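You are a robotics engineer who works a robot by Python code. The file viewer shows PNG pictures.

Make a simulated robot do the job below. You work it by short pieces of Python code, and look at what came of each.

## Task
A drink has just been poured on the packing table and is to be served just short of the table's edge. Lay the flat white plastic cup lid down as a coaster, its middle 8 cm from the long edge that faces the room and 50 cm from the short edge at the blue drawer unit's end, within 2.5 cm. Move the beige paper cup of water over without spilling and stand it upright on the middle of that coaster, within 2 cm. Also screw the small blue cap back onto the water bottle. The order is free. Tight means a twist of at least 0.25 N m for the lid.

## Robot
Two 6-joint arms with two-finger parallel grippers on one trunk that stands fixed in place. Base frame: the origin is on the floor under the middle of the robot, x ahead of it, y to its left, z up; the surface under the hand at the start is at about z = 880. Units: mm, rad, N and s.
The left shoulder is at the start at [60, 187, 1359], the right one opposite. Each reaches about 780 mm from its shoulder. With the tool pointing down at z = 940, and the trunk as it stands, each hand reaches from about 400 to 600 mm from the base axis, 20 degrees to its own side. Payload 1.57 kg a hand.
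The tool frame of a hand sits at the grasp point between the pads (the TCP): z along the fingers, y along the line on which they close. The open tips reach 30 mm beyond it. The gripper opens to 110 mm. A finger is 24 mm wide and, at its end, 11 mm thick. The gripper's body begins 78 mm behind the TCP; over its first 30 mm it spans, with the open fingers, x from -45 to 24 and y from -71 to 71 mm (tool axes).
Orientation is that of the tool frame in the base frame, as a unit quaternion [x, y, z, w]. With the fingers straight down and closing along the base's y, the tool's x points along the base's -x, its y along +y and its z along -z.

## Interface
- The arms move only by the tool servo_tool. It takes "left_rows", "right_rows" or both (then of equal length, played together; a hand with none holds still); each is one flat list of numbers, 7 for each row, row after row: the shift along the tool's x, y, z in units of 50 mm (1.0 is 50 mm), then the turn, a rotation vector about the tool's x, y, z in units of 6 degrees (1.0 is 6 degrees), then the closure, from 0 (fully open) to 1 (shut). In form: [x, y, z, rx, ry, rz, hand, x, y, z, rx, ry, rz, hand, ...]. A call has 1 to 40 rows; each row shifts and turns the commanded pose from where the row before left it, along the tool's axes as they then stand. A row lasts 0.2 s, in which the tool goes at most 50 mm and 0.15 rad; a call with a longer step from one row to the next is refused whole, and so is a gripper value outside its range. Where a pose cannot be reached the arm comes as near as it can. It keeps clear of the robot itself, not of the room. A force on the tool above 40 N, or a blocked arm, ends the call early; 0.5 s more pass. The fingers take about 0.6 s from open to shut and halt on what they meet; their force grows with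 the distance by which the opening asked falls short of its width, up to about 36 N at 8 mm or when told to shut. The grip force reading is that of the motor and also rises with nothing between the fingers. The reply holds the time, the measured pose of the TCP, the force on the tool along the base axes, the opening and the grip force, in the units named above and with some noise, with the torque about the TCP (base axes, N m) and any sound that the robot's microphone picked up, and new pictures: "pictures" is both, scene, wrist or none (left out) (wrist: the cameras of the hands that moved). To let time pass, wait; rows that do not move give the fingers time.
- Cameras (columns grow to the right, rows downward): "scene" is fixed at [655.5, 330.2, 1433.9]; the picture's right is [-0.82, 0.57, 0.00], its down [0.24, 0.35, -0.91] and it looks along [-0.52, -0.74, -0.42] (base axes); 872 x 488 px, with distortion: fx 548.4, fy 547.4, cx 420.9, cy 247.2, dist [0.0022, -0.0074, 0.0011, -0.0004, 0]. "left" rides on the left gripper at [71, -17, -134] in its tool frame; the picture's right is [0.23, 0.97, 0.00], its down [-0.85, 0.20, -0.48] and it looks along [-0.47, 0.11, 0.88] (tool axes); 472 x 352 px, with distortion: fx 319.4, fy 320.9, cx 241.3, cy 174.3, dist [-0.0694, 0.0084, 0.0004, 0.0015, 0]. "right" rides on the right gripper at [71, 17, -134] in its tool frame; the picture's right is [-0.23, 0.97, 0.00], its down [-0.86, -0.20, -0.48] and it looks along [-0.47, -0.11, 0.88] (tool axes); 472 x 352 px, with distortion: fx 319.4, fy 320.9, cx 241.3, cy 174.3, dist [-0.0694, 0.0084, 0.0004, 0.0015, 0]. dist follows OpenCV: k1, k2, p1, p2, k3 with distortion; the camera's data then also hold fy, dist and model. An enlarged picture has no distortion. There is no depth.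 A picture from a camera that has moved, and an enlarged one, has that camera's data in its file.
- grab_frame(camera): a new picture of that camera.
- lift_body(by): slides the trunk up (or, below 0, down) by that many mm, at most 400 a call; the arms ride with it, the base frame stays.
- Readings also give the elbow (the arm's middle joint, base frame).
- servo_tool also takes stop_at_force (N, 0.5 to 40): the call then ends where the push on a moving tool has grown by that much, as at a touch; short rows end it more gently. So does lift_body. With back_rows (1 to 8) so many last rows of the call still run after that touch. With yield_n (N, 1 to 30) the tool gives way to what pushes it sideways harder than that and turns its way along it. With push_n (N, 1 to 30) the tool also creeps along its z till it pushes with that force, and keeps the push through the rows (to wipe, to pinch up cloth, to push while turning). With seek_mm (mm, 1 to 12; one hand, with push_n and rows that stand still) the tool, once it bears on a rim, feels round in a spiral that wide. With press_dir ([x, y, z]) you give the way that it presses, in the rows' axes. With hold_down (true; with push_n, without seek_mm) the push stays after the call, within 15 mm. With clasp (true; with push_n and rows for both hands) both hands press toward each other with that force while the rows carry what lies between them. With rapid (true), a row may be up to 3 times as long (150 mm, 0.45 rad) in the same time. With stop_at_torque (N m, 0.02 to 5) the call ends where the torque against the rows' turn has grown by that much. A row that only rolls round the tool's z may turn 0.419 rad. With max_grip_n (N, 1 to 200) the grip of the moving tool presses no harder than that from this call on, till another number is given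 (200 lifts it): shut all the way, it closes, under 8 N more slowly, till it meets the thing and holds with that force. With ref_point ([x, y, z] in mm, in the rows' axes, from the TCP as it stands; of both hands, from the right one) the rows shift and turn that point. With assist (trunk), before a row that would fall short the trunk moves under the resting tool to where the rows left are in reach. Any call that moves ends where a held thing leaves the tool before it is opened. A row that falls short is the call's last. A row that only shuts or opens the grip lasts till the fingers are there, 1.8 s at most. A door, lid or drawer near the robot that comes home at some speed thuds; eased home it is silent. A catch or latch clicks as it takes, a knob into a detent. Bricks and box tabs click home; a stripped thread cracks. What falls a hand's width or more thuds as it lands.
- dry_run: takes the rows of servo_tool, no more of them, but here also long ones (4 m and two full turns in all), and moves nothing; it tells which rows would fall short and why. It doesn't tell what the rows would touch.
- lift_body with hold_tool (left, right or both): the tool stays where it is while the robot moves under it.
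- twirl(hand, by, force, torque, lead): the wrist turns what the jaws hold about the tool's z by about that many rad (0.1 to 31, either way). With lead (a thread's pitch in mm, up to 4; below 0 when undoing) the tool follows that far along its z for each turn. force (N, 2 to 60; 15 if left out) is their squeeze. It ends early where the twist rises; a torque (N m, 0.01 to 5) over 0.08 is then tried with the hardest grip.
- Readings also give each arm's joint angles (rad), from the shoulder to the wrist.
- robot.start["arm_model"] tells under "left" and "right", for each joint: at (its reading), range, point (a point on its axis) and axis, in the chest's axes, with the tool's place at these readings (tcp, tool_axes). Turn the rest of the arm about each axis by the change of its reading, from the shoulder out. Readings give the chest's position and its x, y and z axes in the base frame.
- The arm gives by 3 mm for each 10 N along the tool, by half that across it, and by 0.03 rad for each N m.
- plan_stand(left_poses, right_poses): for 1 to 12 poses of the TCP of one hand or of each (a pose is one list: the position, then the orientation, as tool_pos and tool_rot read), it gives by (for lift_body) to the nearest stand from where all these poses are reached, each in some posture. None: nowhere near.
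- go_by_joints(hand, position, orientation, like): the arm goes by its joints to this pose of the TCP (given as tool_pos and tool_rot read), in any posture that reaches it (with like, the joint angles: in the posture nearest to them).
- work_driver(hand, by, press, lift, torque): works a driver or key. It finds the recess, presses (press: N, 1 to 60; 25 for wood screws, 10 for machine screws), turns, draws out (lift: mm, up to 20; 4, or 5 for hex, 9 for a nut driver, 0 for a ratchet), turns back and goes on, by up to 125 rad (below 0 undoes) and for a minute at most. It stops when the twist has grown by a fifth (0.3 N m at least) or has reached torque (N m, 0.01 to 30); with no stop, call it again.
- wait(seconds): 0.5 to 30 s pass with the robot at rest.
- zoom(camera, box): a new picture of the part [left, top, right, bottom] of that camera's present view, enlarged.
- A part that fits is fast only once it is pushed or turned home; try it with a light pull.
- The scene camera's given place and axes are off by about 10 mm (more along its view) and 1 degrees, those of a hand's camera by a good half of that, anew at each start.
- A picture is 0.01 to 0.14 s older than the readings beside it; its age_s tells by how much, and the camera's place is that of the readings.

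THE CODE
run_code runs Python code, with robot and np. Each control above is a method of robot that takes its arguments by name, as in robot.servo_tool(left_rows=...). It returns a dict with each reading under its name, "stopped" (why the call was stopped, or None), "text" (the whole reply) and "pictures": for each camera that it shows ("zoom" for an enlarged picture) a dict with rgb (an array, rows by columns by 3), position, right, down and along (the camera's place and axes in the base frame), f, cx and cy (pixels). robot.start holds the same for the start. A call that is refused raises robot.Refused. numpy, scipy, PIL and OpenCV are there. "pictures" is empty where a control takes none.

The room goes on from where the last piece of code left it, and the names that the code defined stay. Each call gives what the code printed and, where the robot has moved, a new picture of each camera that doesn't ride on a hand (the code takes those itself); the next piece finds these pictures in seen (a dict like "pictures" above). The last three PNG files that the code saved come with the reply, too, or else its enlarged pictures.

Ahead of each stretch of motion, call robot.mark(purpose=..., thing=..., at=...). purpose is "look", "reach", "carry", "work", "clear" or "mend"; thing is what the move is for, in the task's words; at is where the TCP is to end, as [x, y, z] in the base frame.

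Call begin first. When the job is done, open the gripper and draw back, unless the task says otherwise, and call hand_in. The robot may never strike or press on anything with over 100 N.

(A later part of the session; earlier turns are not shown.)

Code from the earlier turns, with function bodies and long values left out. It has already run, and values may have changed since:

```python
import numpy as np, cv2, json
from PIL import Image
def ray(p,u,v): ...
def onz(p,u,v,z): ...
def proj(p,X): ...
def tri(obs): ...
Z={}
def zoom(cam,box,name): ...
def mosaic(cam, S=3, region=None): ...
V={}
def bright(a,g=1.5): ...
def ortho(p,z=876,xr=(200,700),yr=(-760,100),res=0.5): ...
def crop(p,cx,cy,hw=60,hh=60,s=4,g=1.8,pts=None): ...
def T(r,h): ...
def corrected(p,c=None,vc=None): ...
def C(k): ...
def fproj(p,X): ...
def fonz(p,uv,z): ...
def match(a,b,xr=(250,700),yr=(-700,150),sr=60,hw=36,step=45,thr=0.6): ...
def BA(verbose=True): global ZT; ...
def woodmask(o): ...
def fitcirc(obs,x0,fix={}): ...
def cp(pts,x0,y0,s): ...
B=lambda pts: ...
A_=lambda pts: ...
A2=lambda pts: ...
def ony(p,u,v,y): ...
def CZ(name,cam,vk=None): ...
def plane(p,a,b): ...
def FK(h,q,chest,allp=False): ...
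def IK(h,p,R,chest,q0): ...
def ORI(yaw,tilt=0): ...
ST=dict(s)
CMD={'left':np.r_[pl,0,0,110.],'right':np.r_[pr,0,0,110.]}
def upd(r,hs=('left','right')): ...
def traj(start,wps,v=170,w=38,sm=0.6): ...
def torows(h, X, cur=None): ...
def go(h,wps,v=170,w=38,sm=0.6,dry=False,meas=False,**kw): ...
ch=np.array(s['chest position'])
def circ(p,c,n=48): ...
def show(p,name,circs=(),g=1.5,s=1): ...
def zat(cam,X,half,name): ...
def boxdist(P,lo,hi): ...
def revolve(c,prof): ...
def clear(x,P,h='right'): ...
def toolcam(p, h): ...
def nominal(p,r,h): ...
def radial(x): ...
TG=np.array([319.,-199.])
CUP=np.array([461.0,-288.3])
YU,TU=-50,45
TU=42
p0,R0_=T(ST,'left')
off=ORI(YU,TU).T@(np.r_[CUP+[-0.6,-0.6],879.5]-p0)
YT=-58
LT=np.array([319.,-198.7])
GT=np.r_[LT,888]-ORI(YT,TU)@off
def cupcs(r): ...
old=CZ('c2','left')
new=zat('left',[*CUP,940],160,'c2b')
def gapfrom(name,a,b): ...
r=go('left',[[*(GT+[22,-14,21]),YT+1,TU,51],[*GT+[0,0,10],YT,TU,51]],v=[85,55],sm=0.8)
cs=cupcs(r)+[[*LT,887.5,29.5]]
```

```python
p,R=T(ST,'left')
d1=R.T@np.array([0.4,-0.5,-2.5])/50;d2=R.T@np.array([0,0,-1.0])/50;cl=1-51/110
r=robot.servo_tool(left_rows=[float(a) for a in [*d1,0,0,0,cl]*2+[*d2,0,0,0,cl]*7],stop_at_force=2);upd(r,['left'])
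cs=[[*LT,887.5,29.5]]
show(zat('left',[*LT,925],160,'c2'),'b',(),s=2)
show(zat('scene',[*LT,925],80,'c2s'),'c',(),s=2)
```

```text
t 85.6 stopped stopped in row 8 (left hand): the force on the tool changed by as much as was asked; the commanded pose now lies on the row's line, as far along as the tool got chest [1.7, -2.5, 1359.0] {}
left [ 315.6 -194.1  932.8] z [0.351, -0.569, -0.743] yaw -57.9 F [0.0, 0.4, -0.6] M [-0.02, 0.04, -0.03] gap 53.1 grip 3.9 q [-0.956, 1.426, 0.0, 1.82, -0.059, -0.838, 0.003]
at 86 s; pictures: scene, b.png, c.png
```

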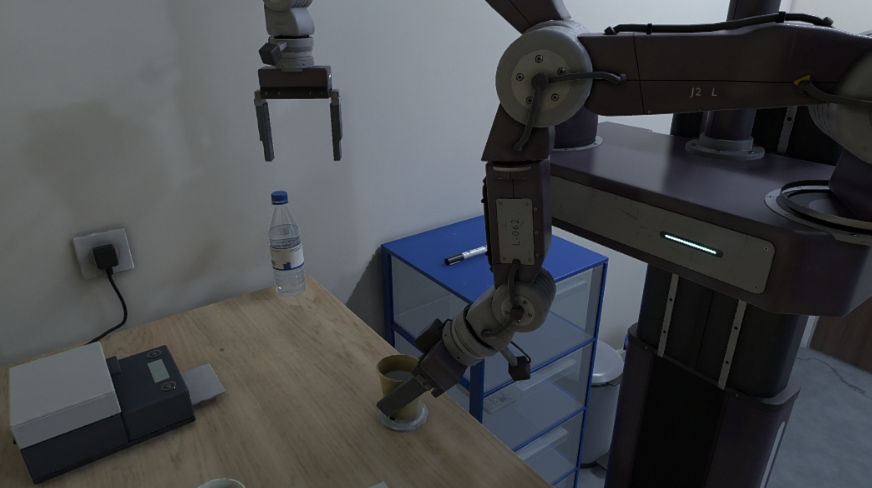

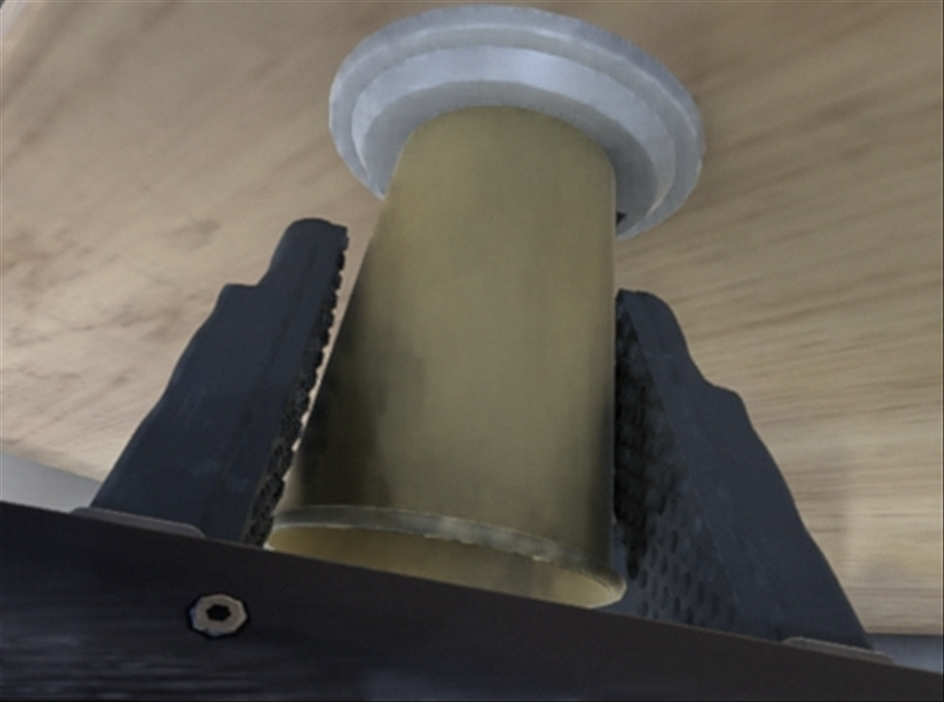

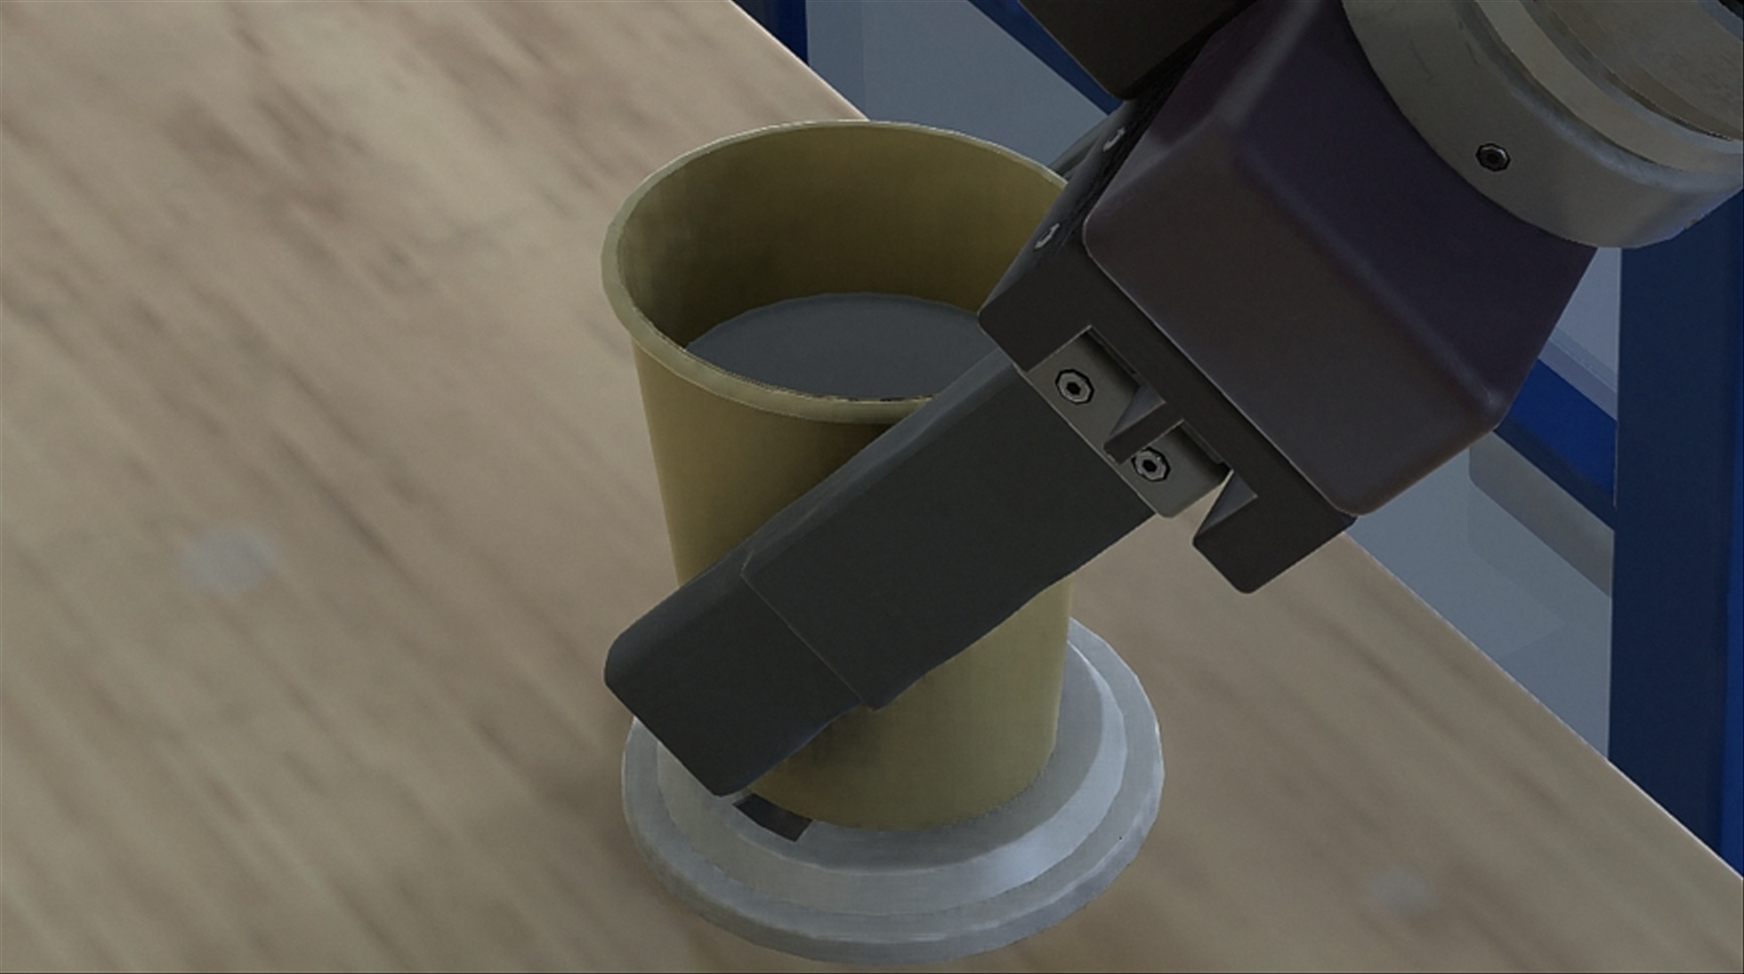

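```python
robot.mark(purpose='clear',thing='beige paper cup',at=[325,-135,1105])
r=robot.servo_tool(left_rows=sum([[0,0,0,0,0,0,1-g/110] for g in(58,66,110)],[]));upd(r,['left'])
p,R=T(ST,'left');CMD['left']=np.r_[p,YT,TU,110]
wl=[[*(p+[-6,10,78]),YT,TU-1,110],[325,-135,1105,-52,38,110]]
X=go('left',wl,v=[110,170],dry=True);q=ST['left_joint angles'];PC2=revolve(LT,[(888,26),(963,36)])
for x in X:
    q,e=IK('left',x[:3],ORI(*x[3:5]),ch,q);print(x,clear(x,PC2,'left'),q,e,FK('left',q,ch,True)[2][5])
show(zat('left',[*LT,925],160,'c2'),'b',(),s=2)
```

```text
t 86.8 stopped None chest [1.5, -2.4, 1359.1] {}
left [ 315.7 -194.6  933.2] z [0.353, -0.571, -0.741] yaw -58.0 F [0.3, -0.2, -0.3] M [-0.01, 0.01, -0.04] gap 110.3 grip 0.1 q [-0.958, 1.426, 0.0, 1.819, -0.054, -0.841, -0.002]
10 rows; every row is in reach
[ 315.7 -194.6  933.2  -58.    42.   110. ] [20. 35. 88.] [-0.96  1.43  0.    1.81 -0.04 -0.83 -0.01] 0.0 [ 229.54  -56.67 1113.76]
[ 315.42 -194.14  936.81  -58.     41.95  110.  ] [20. 38. 90.] [-0.96  1.41  0.    1.82 -0.04 -0.83 -0.01] 0.0 [ 229.34  -56.34 1117.5 ]
[ 314.62 -192.8   947.28  -58.     41.82  110.  ] [19. 47. 95.] [-0.96  1.38  0.    1.86 -0.04 -0.83 -0.01] 0.0 [ 228.76  -55.35 1128.35]
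[ 313.28 -190.57  964.62  -58.     41.6   110.  ] [ 18.  62. 107.] [-0.96  1.31  0.    1.93 -0.04 -0.82 -0.01] 0.0 [ 227.79  -53.73 1146.31]
[ 311.77 -187.7   985.67  -57.97   41.32  110.  ] [ 19.  80. 123.] [-0.96  1.24  0.    2.   -0.05 -0.81 -0.01] 0.0 [ 226.68  -51.65 1168.15]
[ 311.8  -181.75 1008.64  -57.49   40.88  110.  ] [ 23. 103. 143.] [-0.95  1.15  0.    2.07 -0.04 -0.79 -0.01] 0.0 [ 226.33  -47.59 1192.34]
[ 313.9  -171.71 1034.12  -56.41   40.23  110.  ] [ 42. 129. 167.] [-0.94  1.05  0.    2.15 -0.04 -0.76 -0.  ] 0.0 [ 227.07  -40.94 1219.62]
[ 317.99 -157.71 1062.05  -54.75   39.37  110.  ] [ 68. 159. 195.] [-0.91  0.93  0.    2.23 -0.04 -0.71 -0.  ] 0.0 [ 229.02  -31.79 1249.87]
[ 321.86 -145.18 1085.75  -53.23   38.62  110.  ] [ 92. 184. 219.] [-0.89  0.83  0.    2.29 -0.04 -0.66  0.  ] 0.0 [ 231.08  -23.66 1275.6 ]
[ 324.2  -137.61 1100.07  -52.32   38.16  110.  ] [106. 199. 233.] [-0.87  0.77  0.    2.32 -0.04 -0.62  0.  ] 0.0 [ 232.41  -18.76 1291.12]
[ 325. -135. 1105.  -52.   38.  110.] [111. 204. 238.] [-0.87  0.75  0.    2.33 -0.04 -0.6   0.  ] 0.0 [ 232.89  -17.07 1296.47]
at 87 s; pictures: scene, b.png
```

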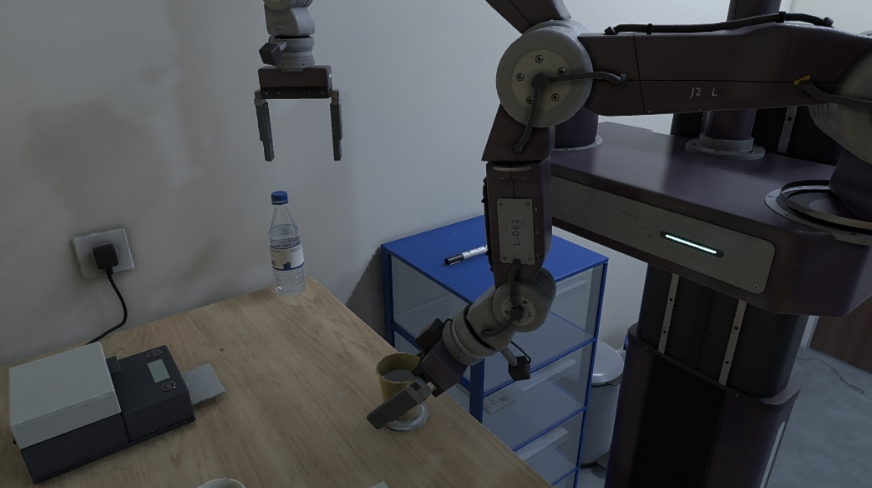

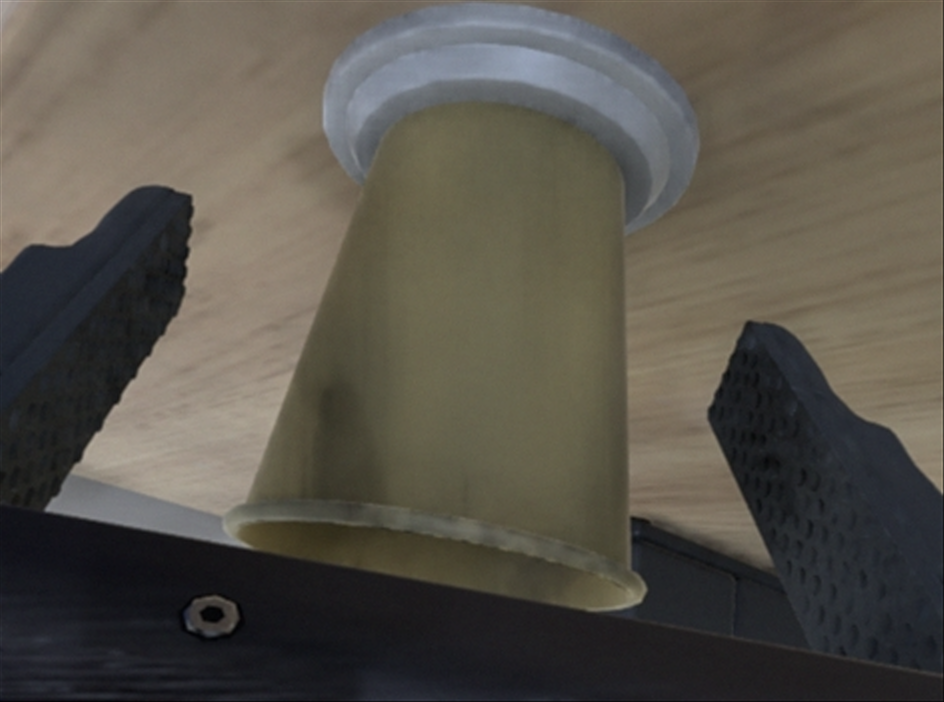

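```python
r=go('left',wl,v=[110,170])
cs=[[*TG,883,36.2],[*TG,887.5,25],[*TG,962.3,35.2],[*TG,939.1,27.9]]
show(zat('scene',[*LT,925],80,'f1'),'a',cs,s=2)
show(zat('scene',[297,-654,1085],36,'f2'),'b',())
V['s9']=mosaic('scene',3)
a=cv2.resize(bright(V['s0']['rgb'][500:,:1900]),None,fx=.7,fy=.7,interpolation=cv2.INTER_AREA);b=cv2.resize(bright(V['s9']['rgb'][500:,:1900]),None,fx=.7,fy=.7,interpolation=cv2.INTER_AREA)
Image.fromarray(np.vstack([a,b])).save('c.png')
```

```text
t 89.1 stopped None chest [1.4, -1.9, 1359.1] {}
left [ 325.  -133.4 1103.6] z [0.373, -0.494, -0.786] yaw -52.3 F [0.3, 0.0, 0.8] M [0.01, -0.02, -0.02] gap 110.3 grip 0.1 q [-0.853, 0.754, 0.0, 2.347, -0.073, -0.628, 0.017]
at 89 s; pictures: scene, a.png, b.png, c.png
```

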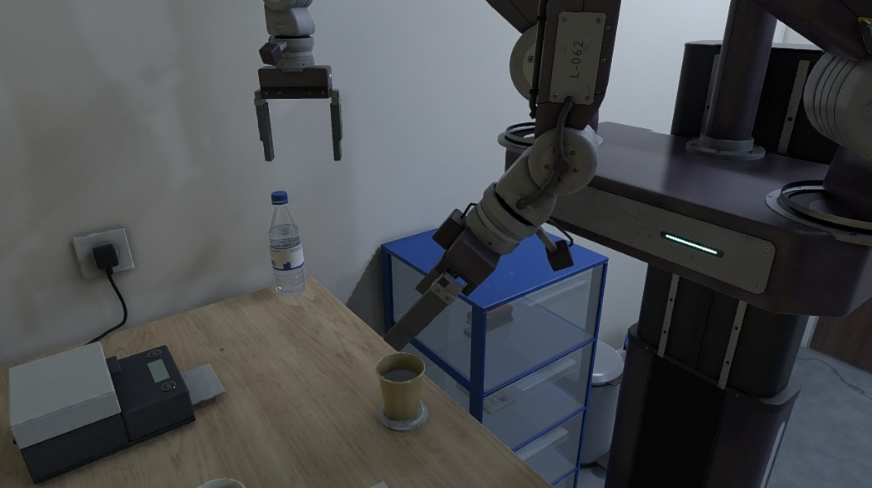

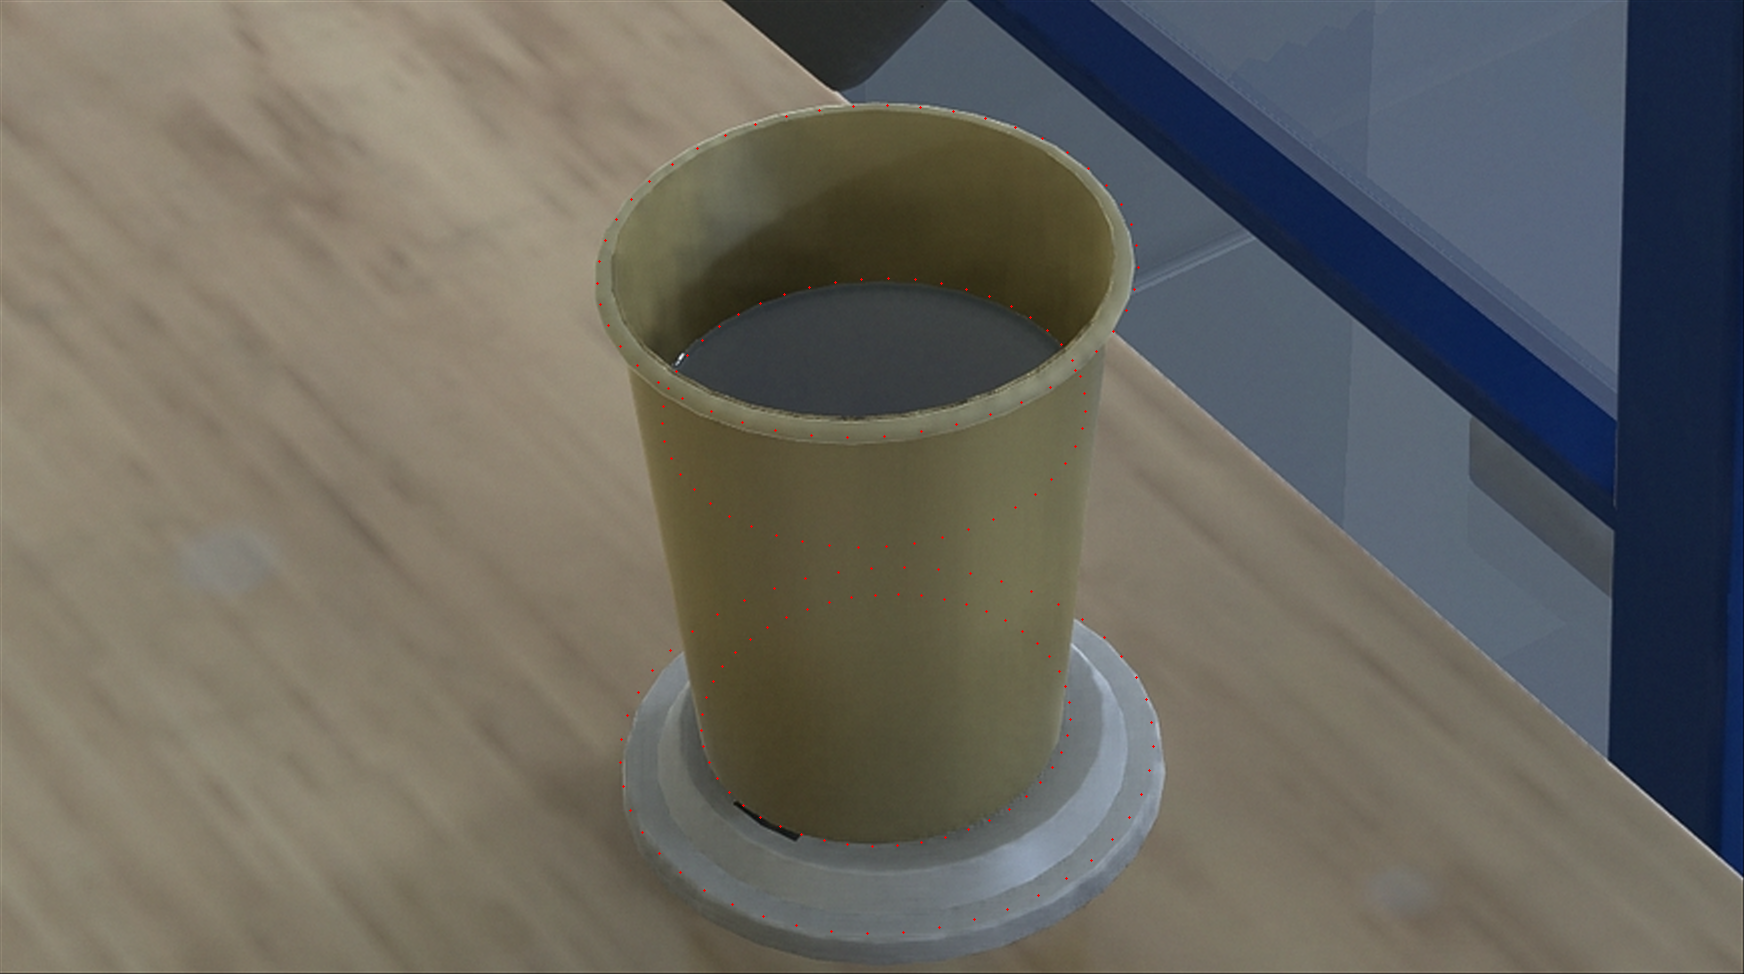

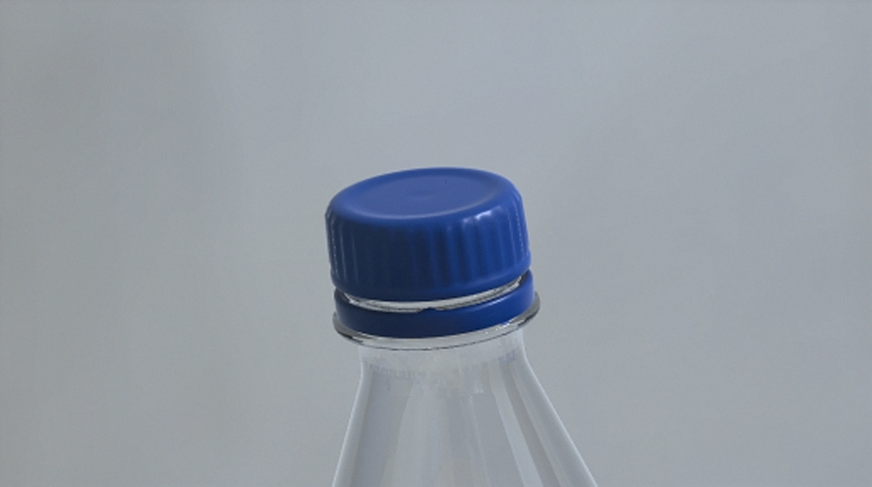

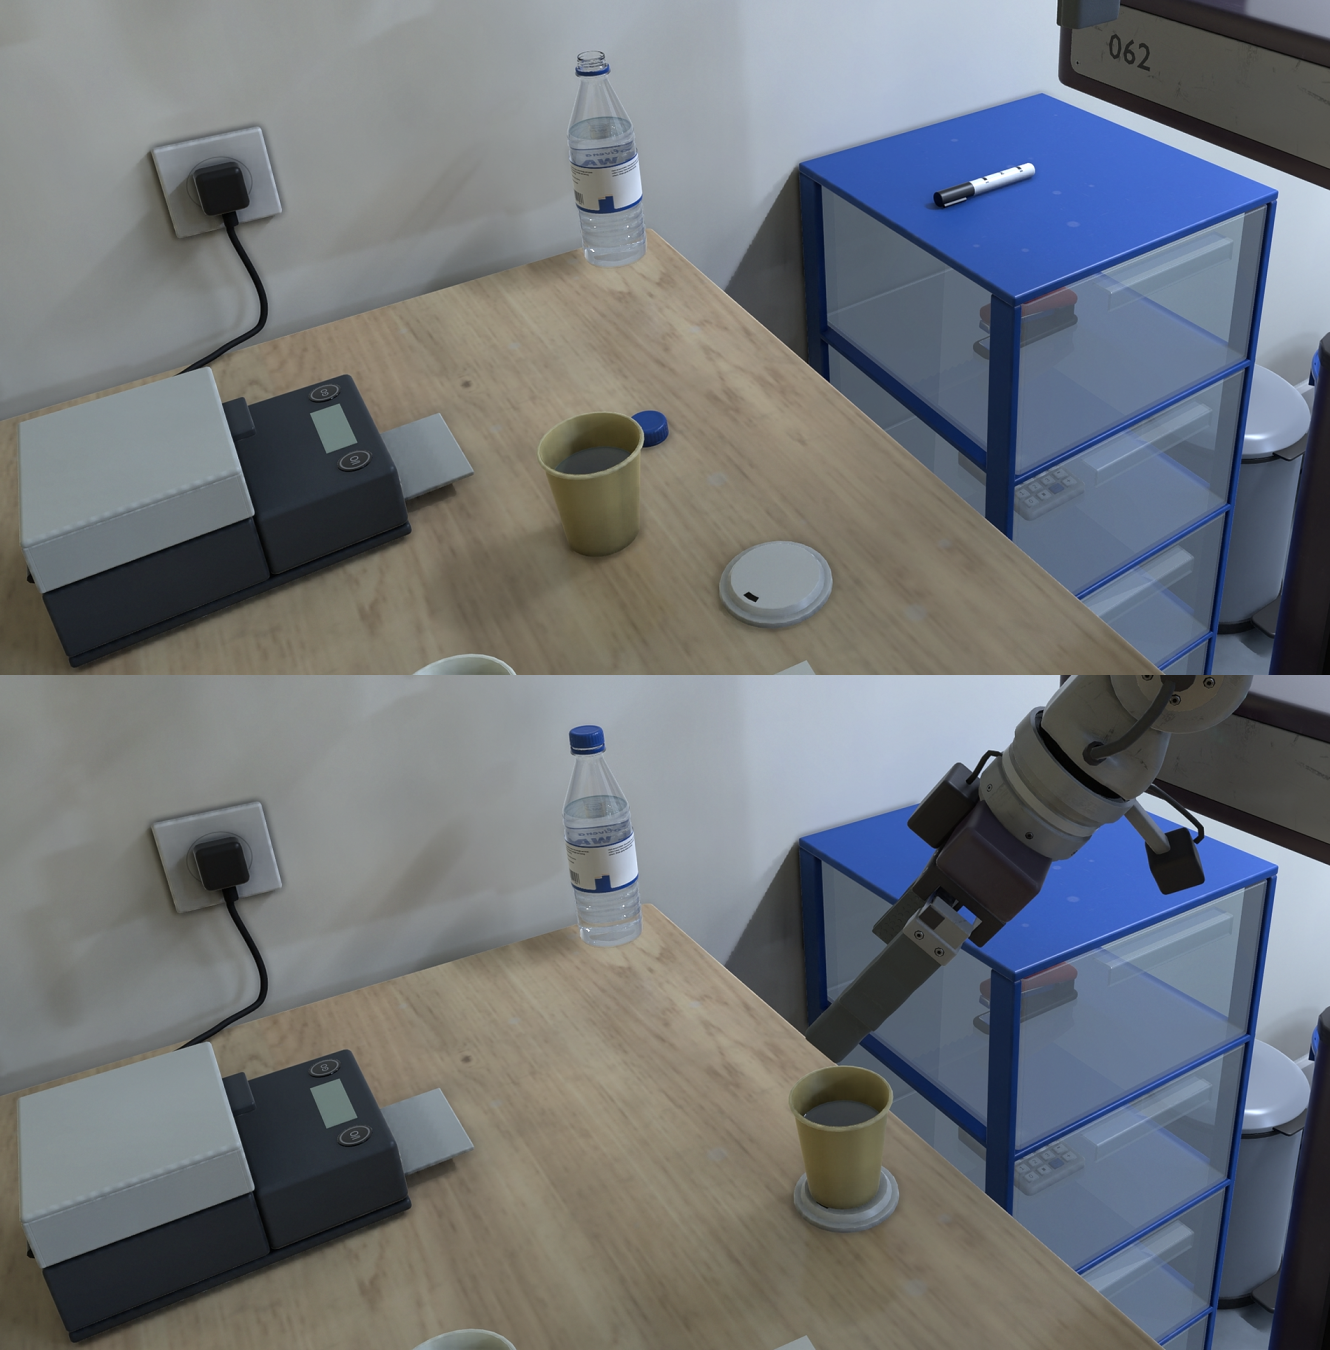

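Request:
hand_in()

```text
Handed in.
```

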